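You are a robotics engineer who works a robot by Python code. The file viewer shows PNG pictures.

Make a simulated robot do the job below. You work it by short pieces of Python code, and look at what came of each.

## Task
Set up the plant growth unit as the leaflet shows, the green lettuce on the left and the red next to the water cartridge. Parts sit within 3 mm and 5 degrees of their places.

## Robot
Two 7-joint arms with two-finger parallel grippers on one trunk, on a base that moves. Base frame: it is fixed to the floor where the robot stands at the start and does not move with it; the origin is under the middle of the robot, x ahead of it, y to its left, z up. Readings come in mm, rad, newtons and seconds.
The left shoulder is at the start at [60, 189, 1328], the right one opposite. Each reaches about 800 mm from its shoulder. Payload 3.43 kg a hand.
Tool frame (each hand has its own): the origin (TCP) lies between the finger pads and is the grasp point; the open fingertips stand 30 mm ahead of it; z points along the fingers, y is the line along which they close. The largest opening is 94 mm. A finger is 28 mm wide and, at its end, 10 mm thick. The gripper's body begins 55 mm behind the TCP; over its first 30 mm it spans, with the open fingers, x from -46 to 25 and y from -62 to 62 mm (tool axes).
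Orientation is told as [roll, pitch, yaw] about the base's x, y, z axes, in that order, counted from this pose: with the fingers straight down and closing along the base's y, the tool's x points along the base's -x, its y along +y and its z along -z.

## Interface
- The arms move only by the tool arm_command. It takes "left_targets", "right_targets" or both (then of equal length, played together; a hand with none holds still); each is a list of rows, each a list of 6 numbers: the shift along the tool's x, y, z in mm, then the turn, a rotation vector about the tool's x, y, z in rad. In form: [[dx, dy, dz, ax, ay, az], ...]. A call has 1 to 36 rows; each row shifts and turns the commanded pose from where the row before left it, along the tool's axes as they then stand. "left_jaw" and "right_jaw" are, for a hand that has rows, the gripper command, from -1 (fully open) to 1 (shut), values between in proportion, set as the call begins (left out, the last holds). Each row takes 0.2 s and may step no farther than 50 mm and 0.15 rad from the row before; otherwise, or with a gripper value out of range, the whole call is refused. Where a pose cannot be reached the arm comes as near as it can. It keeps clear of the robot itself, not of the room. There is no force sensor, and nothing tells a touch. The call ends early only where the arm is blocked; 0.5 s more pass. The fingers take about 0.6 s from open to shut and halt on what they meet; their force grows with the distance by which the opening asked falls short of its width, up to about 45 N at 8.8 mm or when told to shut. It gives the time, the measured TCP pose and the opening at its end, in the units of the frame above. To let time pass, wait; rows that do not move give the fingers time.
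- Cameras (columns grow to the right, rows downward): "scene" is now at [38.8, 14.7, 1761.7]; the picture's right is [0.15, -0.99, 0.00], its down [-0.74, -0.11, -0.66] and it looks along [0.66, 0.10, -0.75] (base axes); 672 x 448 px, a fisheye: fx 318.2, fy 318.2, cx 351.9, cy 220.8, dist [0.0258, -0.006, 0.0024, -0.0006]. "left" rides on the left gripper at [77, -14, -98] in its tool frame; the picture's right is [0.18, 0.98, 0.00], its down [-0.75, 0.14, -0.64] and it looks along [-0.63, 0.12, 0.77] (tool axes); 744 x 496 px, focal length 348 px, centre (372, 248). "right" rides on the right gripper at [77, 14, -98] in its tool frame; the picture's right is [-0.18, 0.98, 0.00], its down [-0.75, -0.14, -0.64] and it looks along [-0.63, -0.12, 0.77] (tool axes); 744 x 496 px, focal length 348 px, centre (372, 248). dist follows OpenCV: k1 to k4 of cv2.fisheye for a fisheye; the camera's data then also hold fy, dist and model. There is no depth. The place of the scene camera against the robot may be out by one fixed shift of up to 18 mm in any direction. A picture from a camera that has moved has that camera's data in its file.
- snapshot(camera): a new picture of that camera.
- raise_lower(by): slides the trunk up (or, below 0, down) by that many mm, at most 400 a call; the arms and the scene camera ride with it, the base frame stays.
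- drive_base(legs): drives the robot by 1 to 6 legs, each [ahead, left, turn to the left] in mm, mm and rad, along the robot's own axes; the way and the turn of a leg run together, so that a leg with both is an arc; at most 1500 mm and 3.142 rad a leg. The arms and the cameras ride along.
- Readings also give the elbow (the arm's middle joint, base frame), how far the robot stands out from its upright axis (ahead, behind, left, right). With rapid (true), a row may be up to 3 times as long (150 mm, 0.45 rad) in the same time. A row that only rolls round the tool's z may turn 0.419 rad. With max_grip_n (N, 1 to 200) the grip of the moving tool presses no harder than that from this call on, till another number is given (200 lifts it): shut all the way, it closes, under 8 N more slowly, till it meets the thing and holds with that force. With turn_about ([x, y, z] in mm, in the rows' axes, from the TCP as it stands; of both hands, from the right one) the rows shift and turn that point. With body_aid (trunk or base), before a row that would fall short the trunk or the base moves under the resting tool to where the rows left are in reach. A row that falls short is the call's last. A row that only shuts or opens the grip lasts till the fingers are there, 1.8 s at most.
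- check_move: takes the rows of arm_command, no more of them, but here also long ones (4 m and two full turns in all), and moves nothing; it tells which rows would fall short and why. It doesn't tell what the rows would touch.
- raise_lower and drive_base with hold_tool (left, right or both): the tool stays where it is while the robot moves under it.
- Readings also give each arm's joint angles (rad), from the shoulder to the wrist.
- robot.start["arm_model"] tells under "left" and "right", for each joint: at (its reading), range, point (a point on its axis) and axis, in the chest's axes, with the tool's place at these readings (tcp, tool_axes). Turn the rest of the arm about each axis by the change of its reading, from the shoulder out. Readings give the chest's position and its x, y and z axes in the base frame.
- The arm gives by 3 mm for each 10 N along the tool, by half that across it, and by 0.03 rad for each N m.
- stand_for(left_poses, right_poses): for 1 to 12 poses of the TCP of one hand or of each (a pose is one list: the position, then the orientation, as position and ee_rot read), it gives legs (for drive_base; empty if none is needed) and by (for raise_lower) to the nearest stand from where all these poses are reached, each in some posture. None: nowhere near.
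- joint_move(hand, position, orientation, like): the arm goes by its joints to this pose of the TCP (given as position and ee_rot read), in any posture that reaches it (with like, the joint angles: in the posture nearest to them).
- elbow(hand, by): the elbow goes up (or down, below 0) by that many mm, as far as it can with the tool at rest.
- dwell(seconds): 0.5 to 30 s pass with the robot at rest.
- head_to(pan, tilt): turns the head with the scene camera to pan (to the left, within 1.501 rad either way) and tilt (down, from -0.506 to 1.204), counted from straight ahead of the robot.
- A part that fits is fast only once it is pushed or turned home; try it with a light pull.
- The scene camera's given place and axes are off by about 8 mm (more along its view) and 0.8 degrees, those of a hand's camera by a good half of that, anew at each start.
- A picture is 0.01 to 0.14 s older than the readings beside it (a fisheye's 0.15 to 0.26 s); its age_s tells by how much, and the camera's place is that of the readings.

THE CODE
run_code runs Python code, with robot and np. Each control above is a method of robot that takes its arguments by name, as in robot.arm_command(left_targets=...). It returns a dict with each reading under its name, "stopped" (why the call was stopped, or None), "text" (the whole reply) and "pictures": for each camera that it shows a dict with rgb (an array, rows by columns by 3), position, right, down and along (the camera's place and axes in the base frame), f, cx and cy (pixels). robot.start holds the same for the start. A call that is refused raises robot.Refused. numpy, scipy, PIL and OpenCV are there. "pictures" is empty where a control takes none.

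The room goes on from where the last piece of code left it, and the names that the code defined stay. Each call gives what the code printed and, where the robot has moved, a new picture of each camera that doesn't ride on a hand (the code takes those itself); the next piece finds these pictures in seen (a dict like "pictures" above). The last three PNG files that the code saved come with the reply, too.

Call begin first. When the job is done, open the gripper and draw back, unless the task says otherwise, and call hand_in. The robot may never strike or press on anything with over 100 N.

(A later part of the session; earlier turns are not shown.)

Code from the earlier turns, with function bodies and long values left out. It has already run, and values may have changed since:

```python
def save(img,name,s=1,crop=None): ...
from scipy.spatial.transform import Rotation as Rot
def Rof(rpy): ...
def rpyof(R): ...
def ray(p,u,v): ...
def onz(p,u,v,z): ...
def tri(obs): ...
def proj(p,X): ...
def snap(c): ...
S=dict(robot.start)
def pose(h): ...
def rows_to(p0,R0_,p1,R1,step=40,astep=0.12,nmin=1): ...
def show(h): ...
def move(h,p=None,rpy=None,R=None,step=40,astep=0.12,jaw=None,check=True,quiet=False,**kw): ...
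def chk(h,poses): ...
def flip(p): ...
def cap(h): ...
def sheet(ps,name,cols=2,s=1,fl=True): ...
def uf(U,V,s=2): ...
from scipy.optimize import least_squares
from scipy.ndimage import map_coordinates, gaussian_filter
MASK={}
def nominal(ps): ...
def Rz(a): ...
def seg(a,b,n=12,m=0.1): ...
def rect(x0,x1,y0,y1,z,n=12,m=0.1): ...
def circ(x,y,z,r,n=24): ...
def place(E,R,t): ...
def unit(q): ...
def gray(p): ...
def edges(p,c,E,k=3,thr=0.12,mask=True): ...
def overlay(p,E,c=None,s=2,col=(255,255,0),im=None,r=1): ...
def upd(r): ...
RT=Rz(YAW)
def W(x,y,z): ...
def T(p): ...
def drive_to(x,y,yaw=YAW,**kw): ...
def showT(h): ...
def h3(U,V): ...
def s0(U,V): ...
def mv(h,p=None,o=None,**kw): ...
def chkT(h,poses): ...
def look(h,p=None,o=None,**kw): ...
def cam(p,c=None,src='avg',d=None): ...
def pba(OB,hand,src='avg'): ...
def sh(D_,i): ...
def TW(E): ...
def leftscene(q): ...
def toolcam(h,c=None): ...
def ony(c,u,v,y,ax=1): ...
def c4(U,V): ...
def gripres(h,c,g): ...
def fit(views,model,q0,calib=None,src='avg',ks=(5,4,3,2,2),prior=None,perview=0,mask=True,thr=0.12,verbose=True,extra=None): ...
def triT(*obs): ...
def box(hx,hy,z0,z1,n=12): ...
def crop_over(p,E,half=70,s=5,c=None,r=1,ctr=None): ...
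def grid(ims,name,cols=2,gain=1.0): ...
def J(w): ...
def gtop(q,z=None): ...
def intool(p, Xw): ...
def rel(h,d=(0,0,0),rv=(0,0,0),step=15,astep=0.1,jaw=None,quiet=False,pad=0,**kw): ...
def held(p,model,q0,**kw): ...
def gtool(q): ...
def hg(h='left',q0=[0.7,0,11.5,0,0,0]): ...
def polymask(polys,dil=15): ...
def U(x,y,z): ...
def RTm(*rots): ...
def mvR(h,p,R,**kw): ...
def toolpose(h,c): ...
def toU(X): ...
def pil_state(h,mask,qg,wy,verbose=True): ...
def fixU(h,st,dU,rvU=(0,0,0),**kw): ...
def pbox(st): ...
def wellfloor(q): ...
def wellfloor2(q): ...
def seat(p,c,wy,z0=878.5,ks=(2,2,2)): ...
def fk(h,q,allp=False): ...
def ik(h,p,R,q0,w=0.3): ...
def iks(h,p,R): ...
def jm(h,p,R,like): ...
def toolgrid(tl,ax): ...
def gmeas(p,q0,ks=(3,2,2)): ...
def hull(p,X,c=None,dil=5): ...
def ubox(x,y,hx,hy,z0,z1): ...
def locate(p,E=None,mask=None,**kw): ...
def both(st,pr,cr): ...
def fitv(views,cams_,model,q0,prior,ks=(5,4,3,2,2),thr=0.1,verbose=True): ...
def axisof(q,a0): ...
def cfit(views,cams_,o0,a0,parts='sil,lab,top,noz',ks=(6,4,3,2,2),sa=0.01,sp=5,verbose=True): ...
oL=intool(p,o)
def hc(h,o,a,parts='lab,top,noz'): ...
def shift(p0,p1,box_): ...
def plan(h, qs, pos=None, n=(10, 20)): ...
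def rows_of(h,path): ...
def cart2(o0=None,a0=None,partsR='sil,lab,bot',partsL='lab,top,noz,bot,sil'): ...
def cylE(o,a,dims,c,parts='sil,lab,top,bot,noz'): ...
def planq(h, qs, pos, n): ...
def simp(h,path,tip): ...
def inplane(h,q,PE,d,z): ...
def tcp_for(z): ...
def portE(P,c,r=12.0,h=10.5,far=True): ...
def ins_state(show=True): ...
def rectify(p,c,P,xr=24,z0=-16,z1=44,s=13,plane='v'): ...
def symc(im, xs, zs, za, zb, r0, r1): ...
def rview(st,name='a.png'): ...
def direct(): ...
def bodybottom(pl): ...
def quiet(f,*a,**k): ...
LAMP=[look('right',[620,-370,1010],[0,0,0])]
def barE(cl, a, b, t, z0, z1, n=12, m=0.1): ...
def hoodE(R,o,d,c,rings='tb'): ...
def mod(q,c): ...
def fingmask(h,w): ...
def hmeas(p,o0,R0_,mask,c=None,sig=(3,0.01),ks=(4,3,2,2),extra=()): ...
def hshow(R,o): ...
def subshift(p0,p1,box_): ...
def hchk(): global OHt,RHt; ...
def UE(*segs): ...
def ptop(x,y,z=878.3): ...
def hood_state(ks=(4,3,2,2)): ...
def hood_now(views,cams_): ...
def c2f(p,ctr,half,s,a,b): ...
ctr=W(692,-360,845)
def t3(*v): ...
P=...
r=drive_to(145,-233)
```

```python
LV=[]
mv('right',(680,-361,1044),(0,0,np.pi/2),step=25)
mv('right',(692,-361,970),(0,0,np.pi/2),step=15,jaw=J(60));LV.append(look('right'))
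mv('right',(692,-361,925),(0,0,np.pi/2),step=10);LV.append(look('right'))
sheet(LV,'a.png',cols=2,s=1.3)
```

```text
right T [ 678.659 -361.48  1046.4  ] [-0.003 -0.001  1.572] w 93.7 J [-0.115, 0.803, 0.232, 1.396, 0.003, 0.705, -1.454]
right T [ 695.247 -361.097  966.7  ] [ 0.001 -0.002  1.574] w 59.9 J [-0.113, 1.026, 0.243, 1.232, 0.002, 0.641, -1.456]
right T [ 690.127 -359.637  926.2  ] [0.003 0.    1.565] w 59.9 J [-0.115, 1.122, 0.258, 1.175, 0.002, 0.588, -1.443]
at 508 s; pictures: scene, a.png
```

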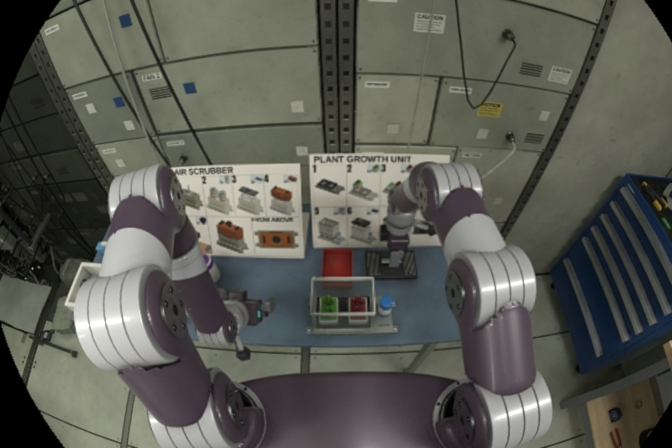

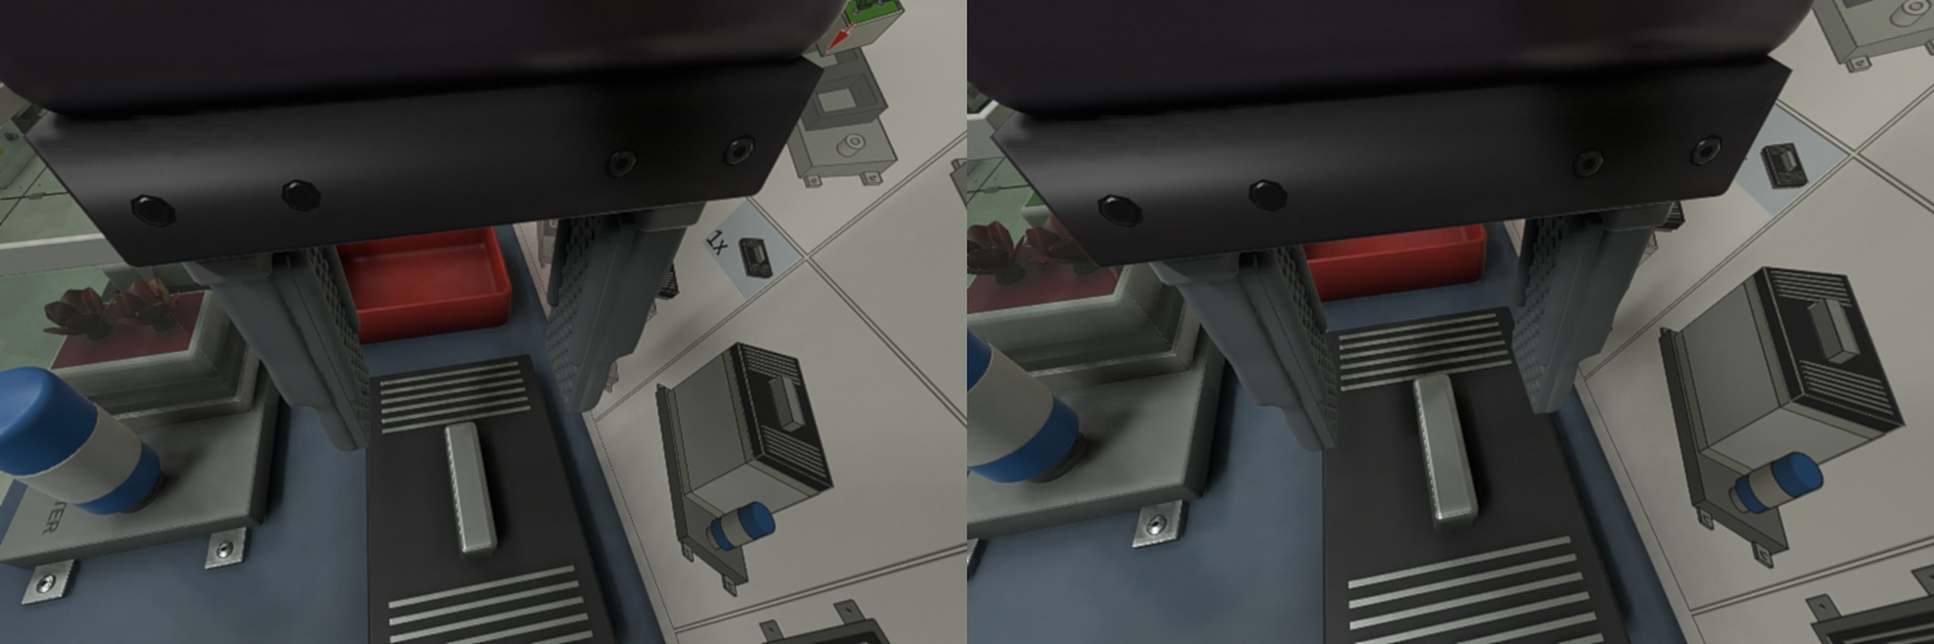

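```python
def ridges(p,c,E,k=3,mask=True):
    uv=proj(c,E[:,:3]);t=proj(c,E[:,:3]+E[:,3:]*0.5)-uv;t/=np.linalg.norm(t,axis=1)[:,None];n=np.stack([-t[:,1],t[:,0]],1)
    sc=c['f']/((E[:,:3]-c['position'])@c['along'])
    g=p['rgb'].astype(float).mean(2);u=uv.copy()
    for it in range(3):
        s=np.linspace(-1,1,17)[None,:]*(2.0*sc)[:,None]
        pr=0
        for a in(-1,0,1):
            P=u[:,None]+s[...,None]*n[:,None]+a*t[:,None];pr=pr+map_coordinates(g,[P[...,1],P[...,0]],order=1,mode='nearest')/3
        w=np.clip(pr-(pr.min(1)+0.4*(pr.max(1)-pr.min(1)))[:,None],0,None)+1e-9
        u=u+((w*s).sum(1)/w.sum(1))[:,None]*n
    ok=(pr.max(1)-pr.min(1)>15)&(uv[:,0]>6)&(uv[:,0]<737)&(uv[:,1]>6)&(uv[:,1]<489)&(np.linalg.norm(u-uv,axis=1)<k)
    M=MASK[p['hand']] if mask is True else mask
    ok&=~M[np.clip(uv[:,1],0,495).astype(int),np.clip(uv[:,0],0,743).astype(int)]
    return np.where(ok)[0],u[ok],n[ok]
# lamp frame: origin centre of lid top. d=[a,b,thick,fin y0,pitch,fin z,fin halflen, handle a, handle b, handle h]
LD=np.array([48,76,15,39.3,6,2,39.3,8,30,18.])
def lampE(R,o,d,c):
    a,b,t=d[:3];cl=R.T@(c['position']-o);E=[]
    for sg in(-1,1):
        z=-t if sg*cl[0]>a else 0
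        if cl[2]<0: z=0 if sg*cl[0]>a else -t
        E.append(seg((sg*a,-b,z),(sg*a,b,z),24,0.04))
        z=-t if sg*cl[1]>b else 0
        if cl[2]<0: z=0 if sg*cl[1]>b else -t
        E.append(seg((-a,sg*b,z),(a,sg*b,z),20,0.06))
    return place(np.vstack(E),R,o)
def finE(R,o,d):
    return place(np.vstack([seg((-d[6],sg*(d[3]+k*d[4]),d[5]),(d[6],sg*(d[3]+k*d[4]),d[5]),8,0.08) for sg in(-1,1) for k in range(6)]),R,o)
def handE(R,o,d,dz=0): return place(np.vstack(rect(-d[7],d[7],-d[8],d[8],d[9]+dz,10,0.12)),R,o)
def fitlamp(views,cams_,pose_,q0,prior,ks=(4,3,2,2),perview=0,thr=0.08,verbose=True):
    q0=np.array(q0,float);nq=len(q0);x=np.r_[q0,np.zeros(6*len(views) if perview else 0)]
    def cc(x,j):
        c=cams_[j]
        if not perview: return c
        d=x[nq+6*j:nq+6*j+6];Rr=Rot.from_rotvec(d[3:]).as_matrix()
        return dict(c,position=c['position']+d[:3],right=Rr@c['right'],down=Rr@c['down'],along=Rr@c['along'])
    for k in ks:
        R,o,d=pose_(x[:nq]);M=[]
        for j,p in enumerate(views):
            c=cc(x,j);m=p.get('mask',True)
            M.append((edges(p,c,lampE(R,o,d,c),k,thr,m),ridges(p,c,finE(R,o,d),k,m)))
        def res(x):
            R,o,d=pose_(x[:nq]);out=[];F=finE(R,o,d)
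            for j,(e,f) in enumerate(M):
                c=cc(x,j)
                for E,(i,uv,n) in((lampE(R,o,d,c),e),(F,f)): out.append(((proj(c,E[i,:3])-uv)*n).sum(1) if len(i) else np.zeros(0))
            return out
        def f(x):
            r=np.concatenate(res(x));pr=[np.sign(r)*np.sqrt(np.log1p((r/0.5)**2))*0.6,(x[:nq]-q0)/np.array(prior)]
            if perview: pr.append((x[nq:].reshape(-1,6)/np.array([.5,.5,.5,.0015,.0015,.0015])/perview).ravel())
            return np.concatenate(pr)
        o_=least_squares(f,x,x_scale='jac',max_nfev=30);x=o_.x
    rr=res(x)
    if verbose: print('n',[len(r) for r in rr],'med',np.array([np.median(abs(r)) if len(r) else 0 for r in rr]));print('q',x[:nq]);print('sd',np.sqrt(np.diag(np.linalg.pinv(o_.jac.T@o_.jac)))[:nq])
    return x[:nq],[cc(x,j) for j in range(len(views))]
for p in LV: p['mask']=MASK['right']|fingmask('right',60)
def lp(q): return RT@Rz(q[3]),W(*q[:3]),np.r_[q[4:10],LD[6:]]
V=LAMP+LV
qL,cL=fitlamp(V,[cam(p) for p in V],lp,[692,-360.8,843,-0.002,*LD[:6]],[3,3,3,0.02,1,1,2,1,.1,1],perview=1)
R_,o_,d_=lp(qL)
ims=[crop_over(p,np.vstack([lampE(R_,o_,d_,c),finE(R_,o_,d_),handE(R_,o_,d_)]),half=140,s=3,c=c,r=1.2) for p,c in list(zip(V,cL))[1:]]
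grid(ims,'a.png',cols=2,gain=1.6)
```

```text
n [88, 96, 81, 94, 72, 94, 55, 75, 40, 79] med [0.098 0.034 0.097 0.039 0.072 0.032 0.199 0.027 0.139 0.048]
q [ 692.28  -360.669  842.131    0.001   48.828   76.485   12.717   39.511    5.93     2.789]
sd [0.358 0.332 0.771 0.001 0.182 0.254 0.601 0.135 0.025 0.234]
at 508 s; pictures: a.png
```

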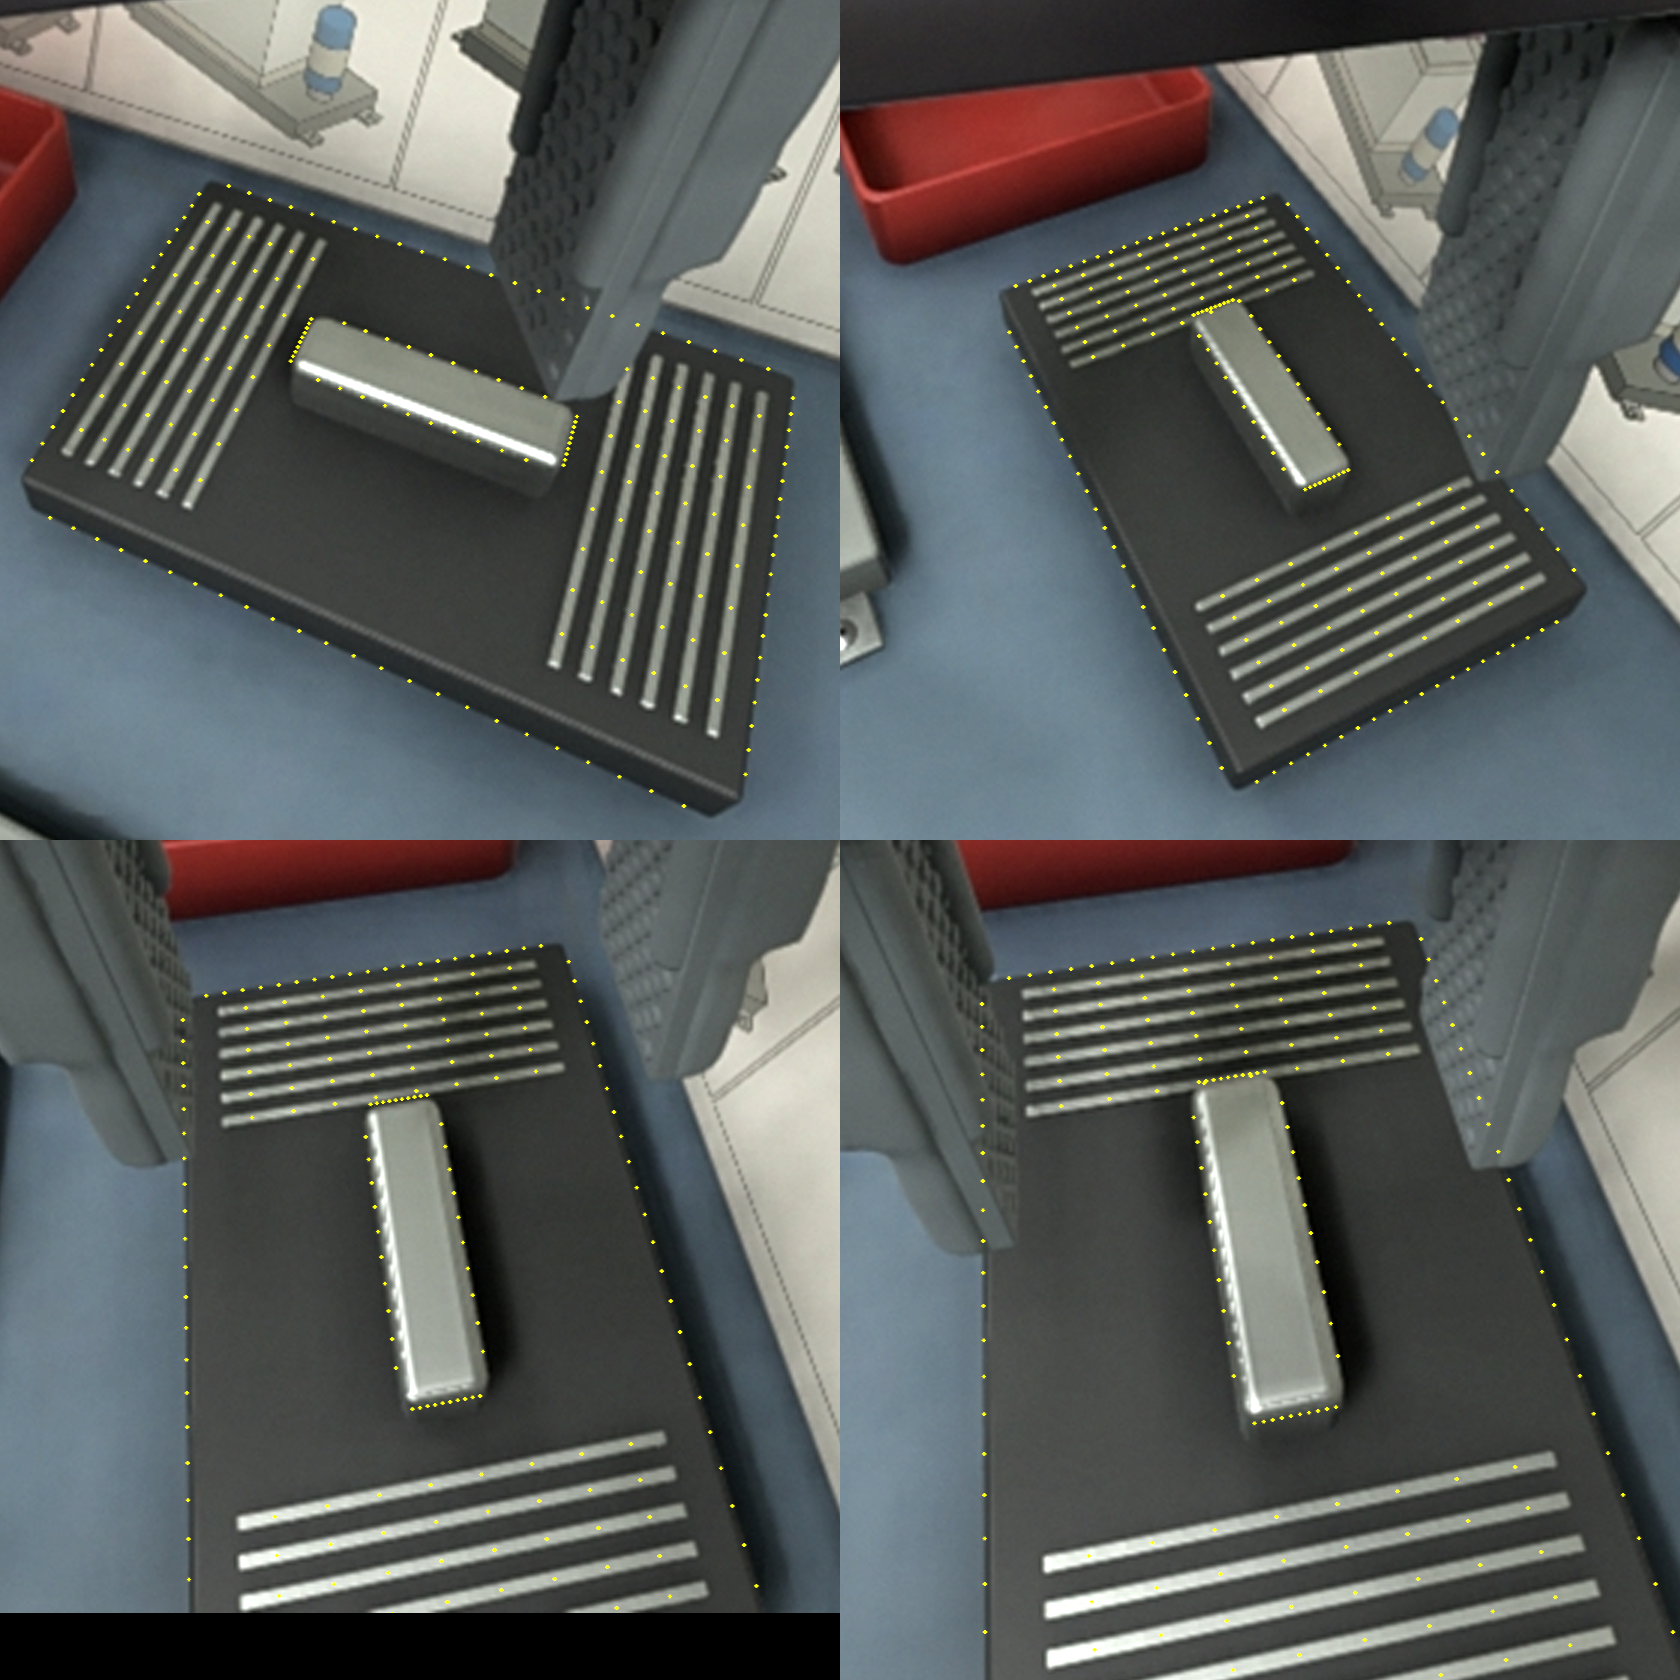

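```python
qL,cL=fitlamp(V,[cam(p) for p in V],lp,[692,-360.8,841,0,49.4,77.3,13,40,6,2.8],[3,3,3,0.02,.3,.3,2,.3,.002,1],perview=1)
LD[:6]=qL[4:10]
def lamp_in_tool(p,o0,R0_,w,verbose=True):
    # lamp pose in right tool frame from one picture
    p['mask']=MASK['right']*0>0
    p['mask']=fingmask('right',w)
    def ps(q): return Rot.from_rotvec(q[3:]).as_matrix()@R0_,q[:3],LD
    q,_=fitlamp([p],[toolcam('right')],ps,[*o0,0,0,0],[3,3,3,.02,.02,.02],verbose=verbose)
    R,o,_=ps(q);return o,R
R_,o_,_=lp(qL)
for p in LV:
    o0=p['R'].T@(o_-p['tcp']);R0_=p['R'].T@R_
    o,R=lamp_in_tool(p,o0,R0_,60);print('-> T',T(p['tcp']+p['R']@o),Rot.from_matrix(RT.T@p['R']@R).as_rotvec())
mv('right',(692.3,-360.7,897),(0,0,np.pi/2),step=5,jaw=J(36));p=look('right');LV.append(p)
o0=p['R'].T@(o_-p['tcp']);R0_=p['R'].T@R_
o,R=lamp_in_tool(p,o0,R0_,36);print('-> T',T(p['tcp']+p['R']@o),Rot.from_matrix(RT.T@p['R']@R).as_rotvec())
c=toolcam('right');save(overlay(p,np.vstack([lampE(R,o,LD,c),finE(R,o,LD),handE(R,o,LD)]),c),'a.png')
```

```text
n [88, 96, 81, 94, 73, 94, 55, 75, 40, 79] med [0.132 0.047 0.1   0.06  0.086 0.052 0.19  0.035 0.158 0.055]
q [ 692.865 -360.164  840.045    0.001   49.327   77.2     12.132   39.808    6.       2.924]
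sd [0.312 0.295 0.497 0.001 0.119 0.153 0.583 0.1   0.002 0.226]
n [55, 75] med [0.198 0.044]
q [ -0.442   1.466 127.228  -0.002  -0.001  -0.002]
sd [0.107 0.124 0.36  0.007 0.004 0.003]
-> T [ 693.787 -360.328  839.872] [0.001 0.002 0.003]
n [40, 79] med [0.167 0.053]
q [-0.197 -2.628 84.627 -0.002  0.001 -0.001]
sd [0.082 0.123 0.242 0.006 0.003 0.003]
-> T [ 692.6   -359.433  841.166] [-0.001  0.002  0.002]
right T [ 692.132 -361.356  897.1  ] [-0.002  0.     1.575] w 36.1 J [-0.115, 1.206, 0.255, 1.11, -0.002, 0.567, -1.452]
n [36, 63] med [0.184 0.111]
q [-0.834 -0.438 57.059  0.003  0.001 -0.001]
sd [0.07  0.14  0.187 0.009 0.002 0.002]
-> T [ 692.464 -360.464  840.042] [-0.001 -0.003  0.002]
at 510 s; pictures: scene, a.png
```

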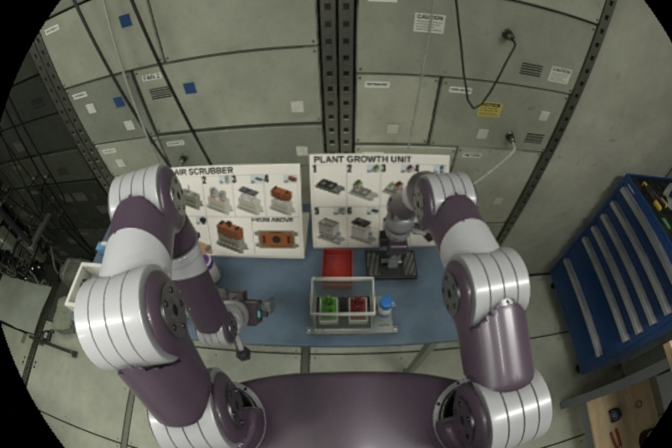

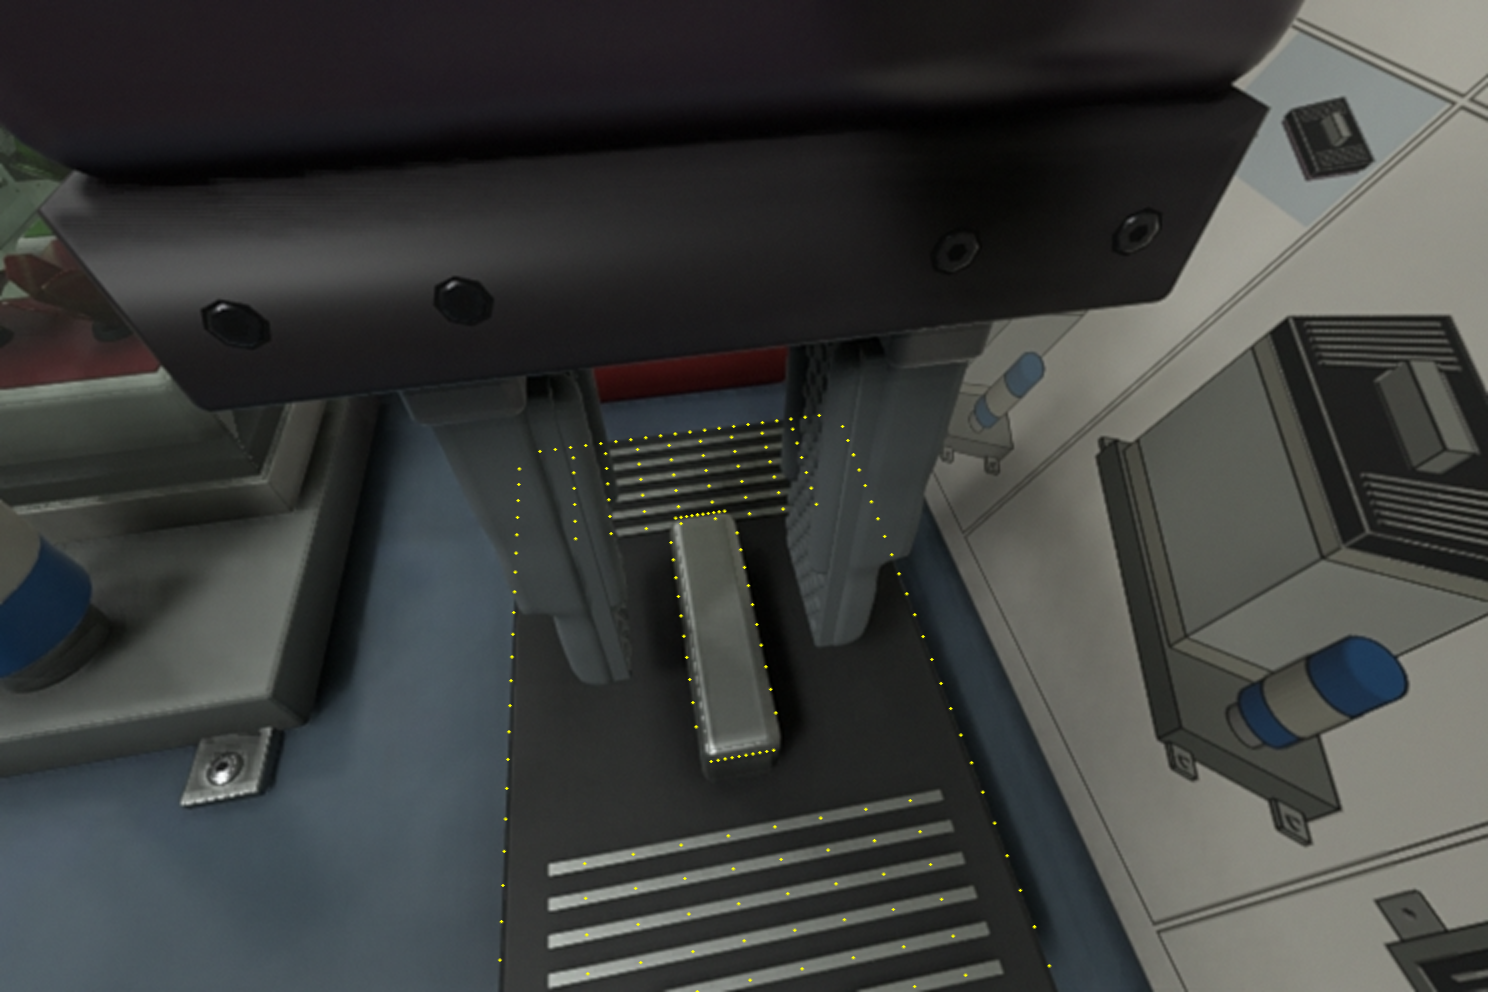

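```python
def lmeas(w,verbose=False):
    global oL,RL
    p=look('right')
    o0=p['R'].T@(o_-p['tcp']);R0_=p['R'].T@R_
    oL,RL=lamp_in_tool(p,o0,R0_,w,verbose);print('tool',oL,'-> T',T(p['tcp']+p['R']@oL),Rot.from_matrix(RT.T@p['R']@RL).as_rotvec());return p
rel('right',(-0.5,-0.4,20),(0,0,0.002),step=4);p=lmeas(36)
rel('right',(0,0.5*oL[1],float(np.clip(oL[2]-32.5,0,5))),step=1.5);p=lmeas(36,True)
c=toolcam('right');save(overlay(p,np.vstack([lampE(RL,oL,LD,c),finE(RL,oL,LD),handE(RL,oL,LD)]),c),'a.png')
```

```text
right T [ 691.37  -360.189  876.7  ] [-0.002  0.     1.575] w 36.1 J [-0.117, 1.267, 0.25, 1.063, -0.002, 0.559, -1.45]
tool [ 0.139 -0.727 37.119] -> T [ 692.172 -360.325  839.683] [-0.001 -0.003  0.002]
right T [ 692.858 -359.973  874.3  ] [0.    0.    1.575] w 36.2 J [-0.115, 1.281, 0.246, 1.051, 0.0, 0.564, -1.454]
n [36, 64] med [0.24  0.142]
q [-0.306 -0.033 34.3    0.001  0.001 -0.002]
sd [0.058 0.133 0.141 0.008 0.002 0.002]
tool [-0.306 -0.033 34.3  ] -> T [ 693.008 -359.743  840.   ] [-0.001 -0.001  0.003]
at 513 s; pictures: scene, a.png
```

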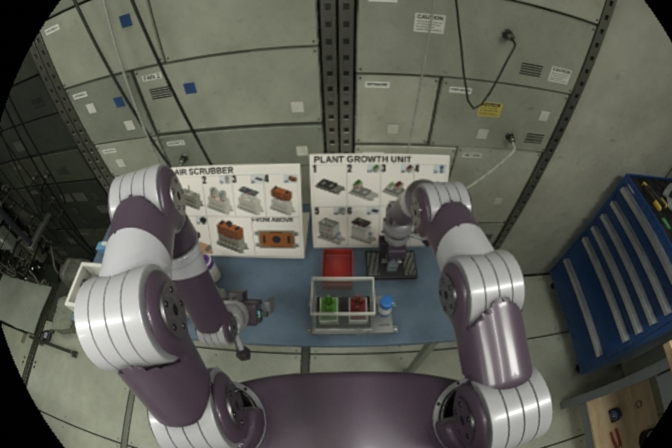

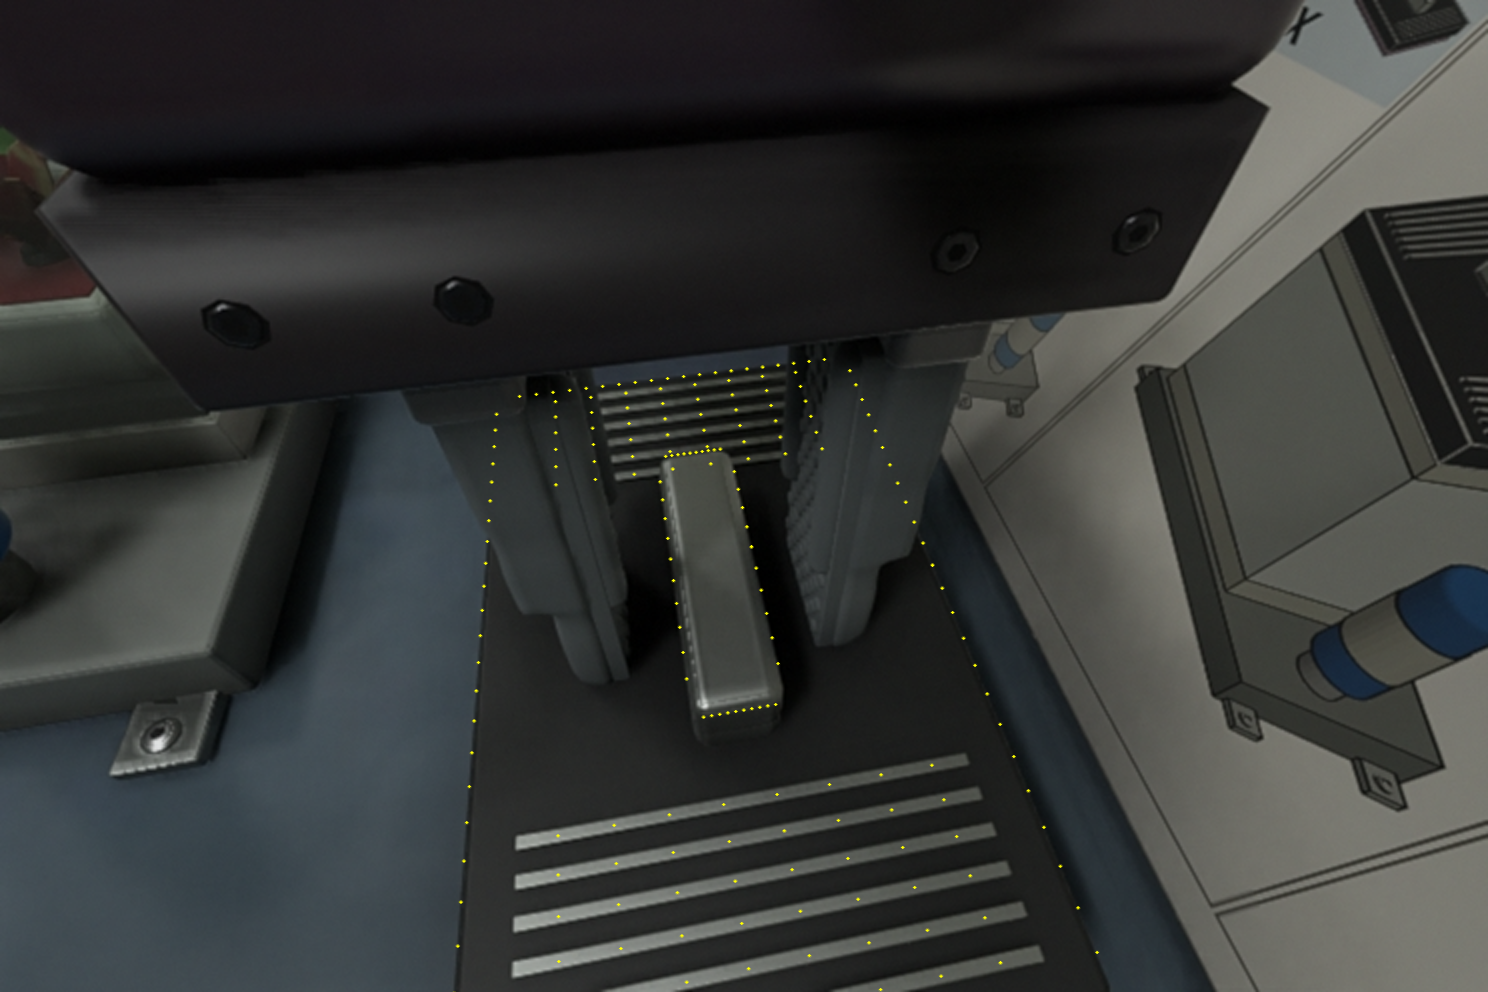

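```python
c=toolcam('right')
for (U_,V_) in((628,679),(820,645)):
    o,d=ray(c,*uf(U_,V_,2))
    print([np.round(o+d*(z-o[2])/d[2],1) for z in(28,30,32,34.3)])
rel('right',(0,0,1.5),step=0.75);p=lmeas(36)
```

```text
[array([15., 19., 28.]), array([14. , 19.2, 30. ]), array([13. , 19.4, 32. ]), array([11.9, 19.6, 34.3])]
[array([ 14.6, -18.5,  28. ]), array([ 13.6, -18.9,  30. ]), array([ 12.6, -19.4,  32. ]), array([ 11.5, -19.8,  34.3])]
right T [ 692.977 -360.05   874.3  ] [0.    0.    1.575] w 35.8 J [-0.115, 1.286, 0.243, 1.045, 0.0, 0.565, -1.454]
tool [-0.303 -0.031 34.285] -> T [ 693.007 -359.746  840.015] [-0.001 -0.001  0.003]
at 514 s; pictures: scene
```

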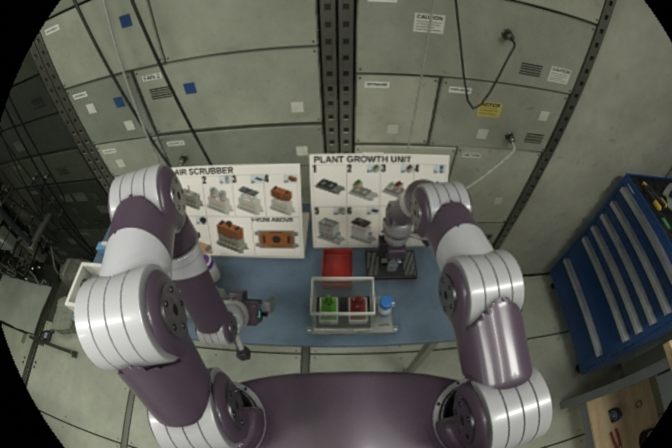

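```python
rel('right',(0,0,-3.6),step=1.2);p=lmeas(36)
```

```text
right T [ 692.264 -361.02   874.8  ] [0.    0.    1.575] w 36.1 J [-0.113, 1.283, 0.244, 1.047, 0.0, 0.565, -1.454]
tool [-0.572  0.576 34.311] -> T [ 691.61  -360.569  840.489] [-0.002 -0.003  0.002]
at 516 s; pictures: scene
```

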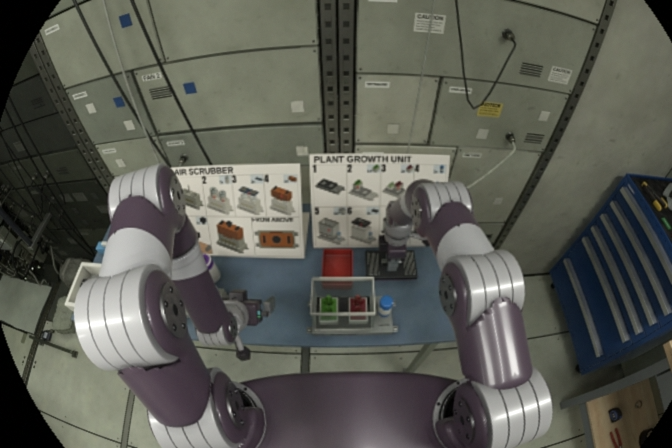

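```python
rel('right',(0,0.2,-0.8),step=0.4);p=lmeas(36)
r=upd(robot.arm_command(right_targets=[[0]*6]*6,right_jaw=1,max_grip_n=40));showT('right');print(r['stopped'])
p=lmeas(17,True)
c=toolcam('right');save(overlay(p,np.vstack([lampE(RL,oL,LD,c),finE(RL,oL,LD),handE(RL,oL,LD)]),c),'a.png')
```

```text
right T [ 692.432 -361.803  874.7  ] [-0.002  0.     1.575] w 35.8 J [-0.113, 1.274, 0.25, 1.058, 0.0, 0.557, -1.454]
tool [-1.148 -0.575 34.831] -> T [ 693.072 -360.652  839.77 ] [-0.001 -0.003  0.002]
right T [ 692.711 -362.152  874.2  ] [0.    0.002 1.574] w 15.4 J [-0.113, 1.279, 0.248, 1.052, -0.002, 0.562, -1.452]
None
n [39, 44] med [0.182 0.132]
q [-1.418  0.075 34.375 -0.002  0.003 -0.003]
sd [0.06  0.193 0.161 0.011 0.002 0.002]
tool [-1.418  0.075 34.375] -> T [ 692.584 -360.936  839.821] [-0.003  0.002  0.004]
at 520 s; pictures: scene, a.png
```

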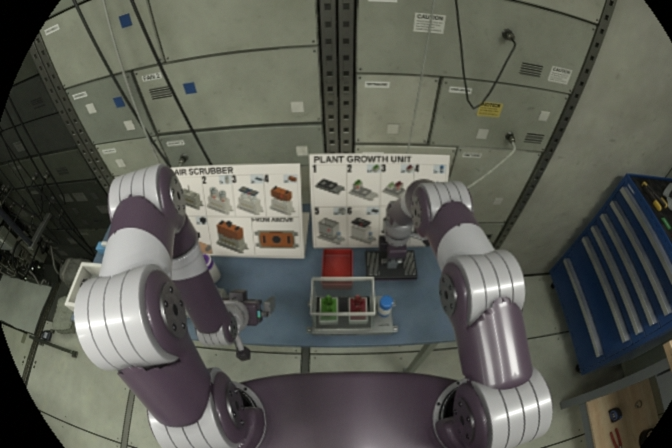

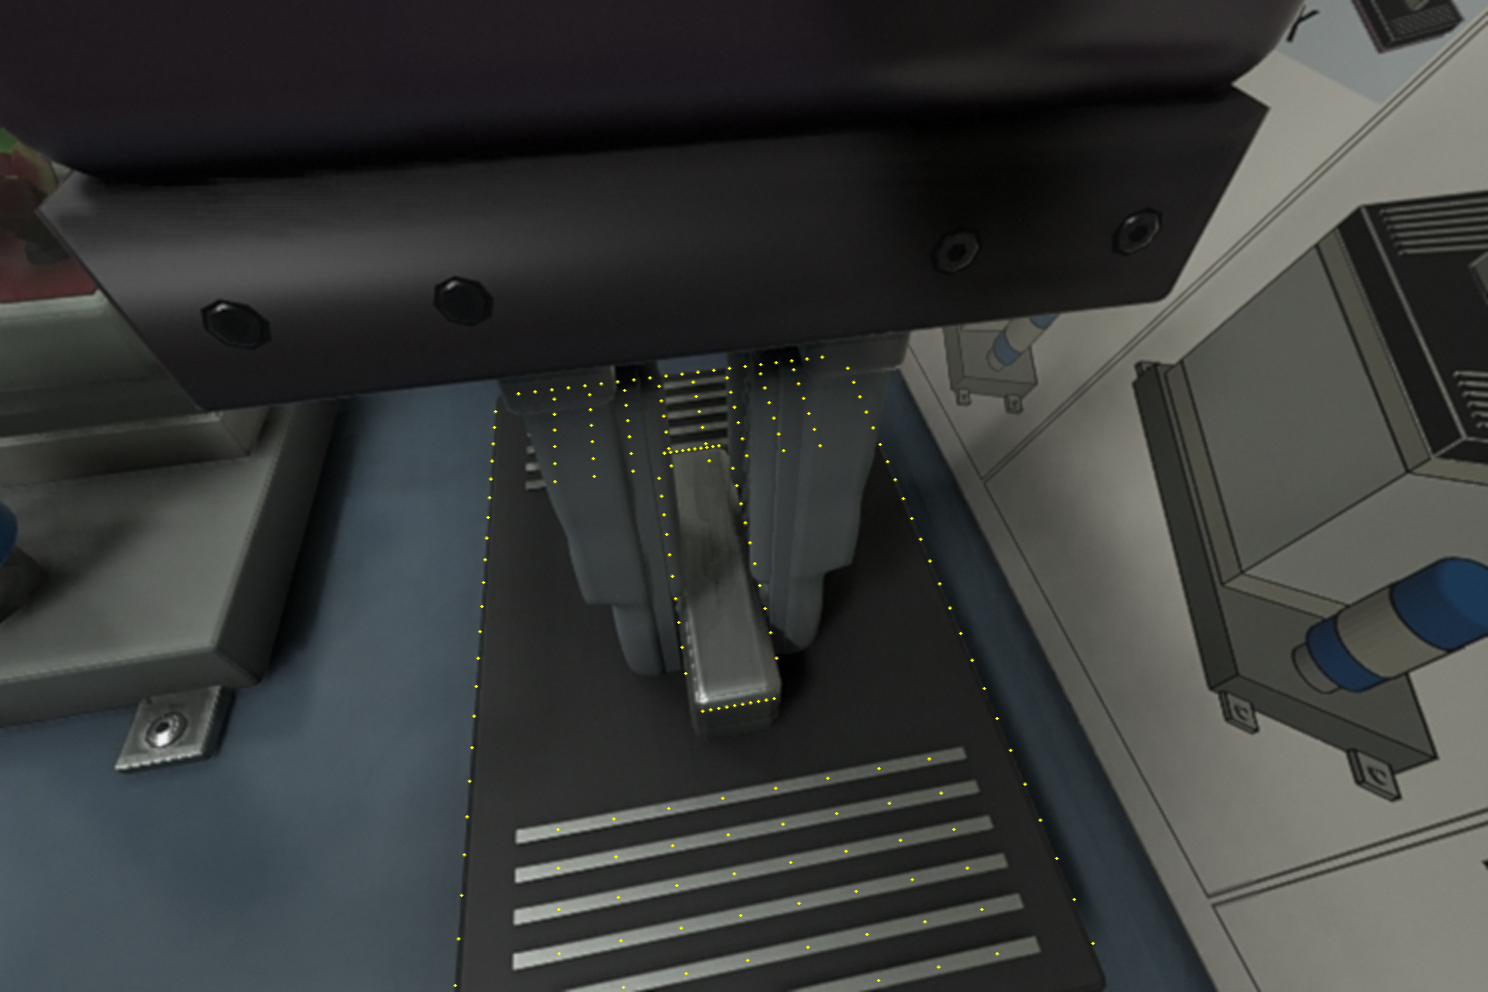

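```python
def lhand(verbose=False):
    global oL,RL
    p=look('right')
    oL,RL=lamp_in_tool(p,oL,RL,17,verbose);print('tool',oL,'-> T',T(p['tcp']+p['R']@oL),Rot.from_matrix(RT.T@p['R']@RL).as_rotvec());return p
rel('right',(0,0,-5),step=1.25);p=lhand()
upd(robot.dwell(seconds=2));p=lhand();showT('right')
```

```text
right T [ 692.299 -359.274  879.2  ] [0.002 0.003 1.574] w 15.4 J [-0.117, 1.265, 0.248, 1.061, -0.002, 0.565, -1.449]
tool [-1.423  0.076 34.379] -> T [ 692.151 -357.954  844.717] [-0.003  0.002  0.004]
tool [-1.423  0.081 34.394] -> T [ 692.145 -357.955  844.702] [-0.003  0.002  0.004]
right T [ 692.299 -359.274  879.1  ] [0.002 0.003 1.574] w 15.4 J [-0.117, 1.265, 0.248, 1.061, -0.002, 0.565, -1.449]
at 524 s; pictures: scene
```

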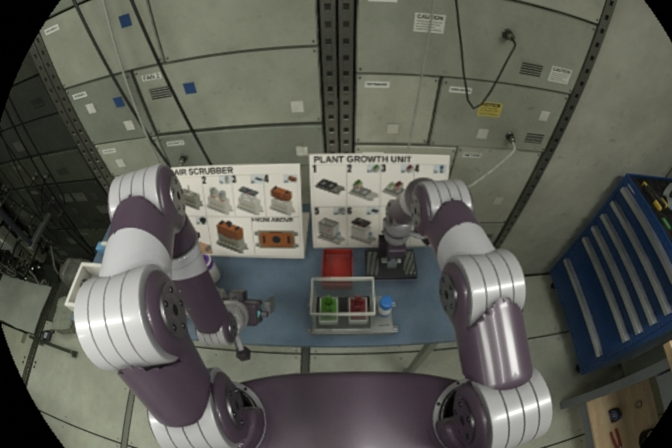

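```python
mv('right',(692,-360,915),(0,0,np.pi/2),step=4);p=lhand()
mv('right',(680,-360,1050),(0,0,np.pi/2),step=6);p=lhand()
pl=cap('left');sheet([p,pl],'a.png',s=1.3)
```

```text
right T [ 694.045 -360.741  916.   ] [0.002 0.003 1.574] w 15.4 J [-0.113, 1.152, 0.258, 1.141, -0.002, 0.59, -1.452]
tool [-1.507  0.186 34.693] -> T [ 693.904 -359.416  881.103] [-0.     0.004  0.005]
right T [ 680.146 -362.695 1049.9  ] [ 0.002 -0.007  1.565] w 15.4 J [-0.112, 0.789, 0.251, 1.374, 0.01, 0.73, -1.456]
tool [-1.514  0.139 34.764] -> T [ 680.213 -360.895 1015.048] [ 0.01   0.002 -0.004]
at 532 s; pictures: scene, a.png
```

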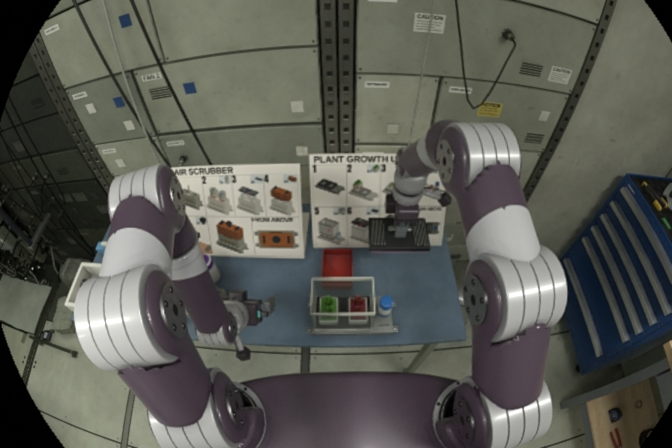

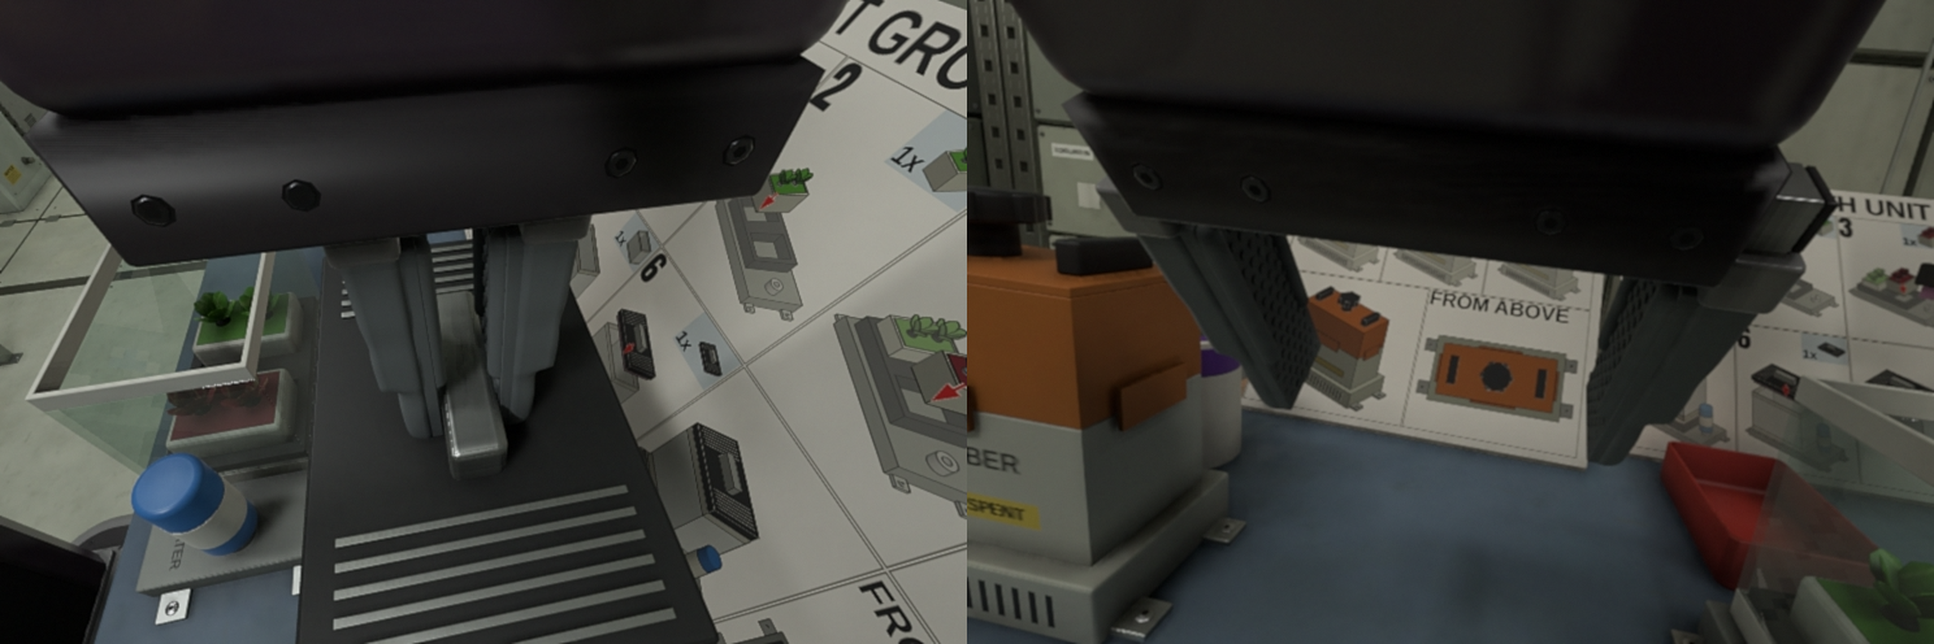

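```python
r=drive_to(25,-233);print(r['stopped']);showT('left');showT('right');p=lhand()
chkT('right',[((560,-300,1050),(0,0,np.pi/2)),((530,-216,1050),(0,0,np.pi/2)),((530,-216,1005),(0,0,np.pi/2)),((530,-216,1090),(0,0,np.pi/2))]);
chk('left',[(W(400,-60,980),RTm(('y',-0.72),('z',-0.15))),(W(405,-159,975),RTm(('y',-0.72),('z',-0.3)))]);
```

```text
base [  24.465 -232.635] -0.197 [579.0, 263.0, 315.0, 267.0]
None
left T [373.689   9.066 979.   ] [-0.001 -0.654  0.01 ] w 93.9 J [0.291, 0.461, 0.939, 2.103, -0.213, -1.005, -0.122]
right T [ 558.948 -359.304 1050.7  ] [ 0.001 -0.009  1.571] w 15.4 J [-0.112, 0.787, 0.251, 1.375, 0.01, 0.726, -1.456]
tool [-1.485  0.087 34.633] -> T [ 561.564 -358.038 1014.882] [0.012 0.011 0.003]
every row is in reach
every row is in reach
at 534 s; pictures: scene
```

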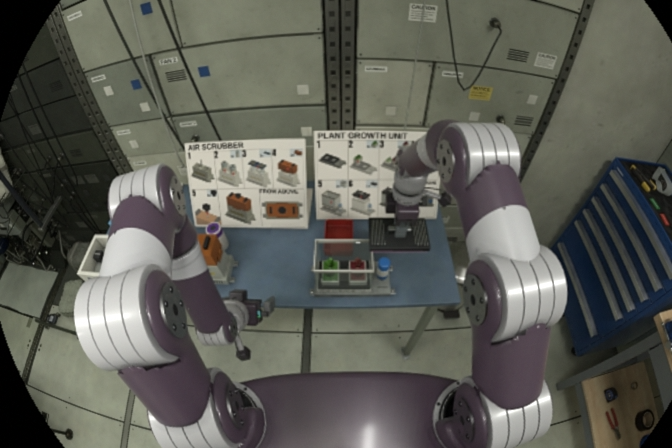

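```python
r=mvR('left',(395,-60,980),RTm(('y',-0.72),('z',-0.15)),step=15);print(r['stopped'])
r=mvR('left',(400,-159,975),RTm(('y',-0.72),('z',-0.3)),step=12);print(r['stopped'])
pl=look('left');print(T(cam(pl)['position']))
mv('right',(545,-345,1050),(0,0,np.pi/2),step=6);p=lhand();pl2=cap('left')
HL0=(pl,pl2,p)
sheet([pl2,p],'a.png',cols=1,s=2)
```

```text
left T [394.217 -58.125 978.6  ] [ 0.005 -0.722 -0.15 ] w 93.9 J [0.012, 0.48, 0.963, 2.056, -0.127, -1.079, -0.072]
None
left T [ 399.222 -159.321  975.2  ] [-0.004 -0.717 -0.3  ] w 93.9 J [-0.408, 0.503, 0.92, 1.997, 0.072, -0.993, 0.033]
None
[ 279.293 -139.165 1002.269]
right T [ 545.365 -342.68  1048.3  ] [0.003 0.002 1.569] w 15.4 J [-0.157, 0.742, 0.278, 1.435, -0.003, 0.686, -1.398]
tool [-1.474  0.149 34.722] -> T [ 545.373 -341.526 1013.376] [ 0.001  0.004 -0.001]
at 541 s; pictures: scene, a.png
```

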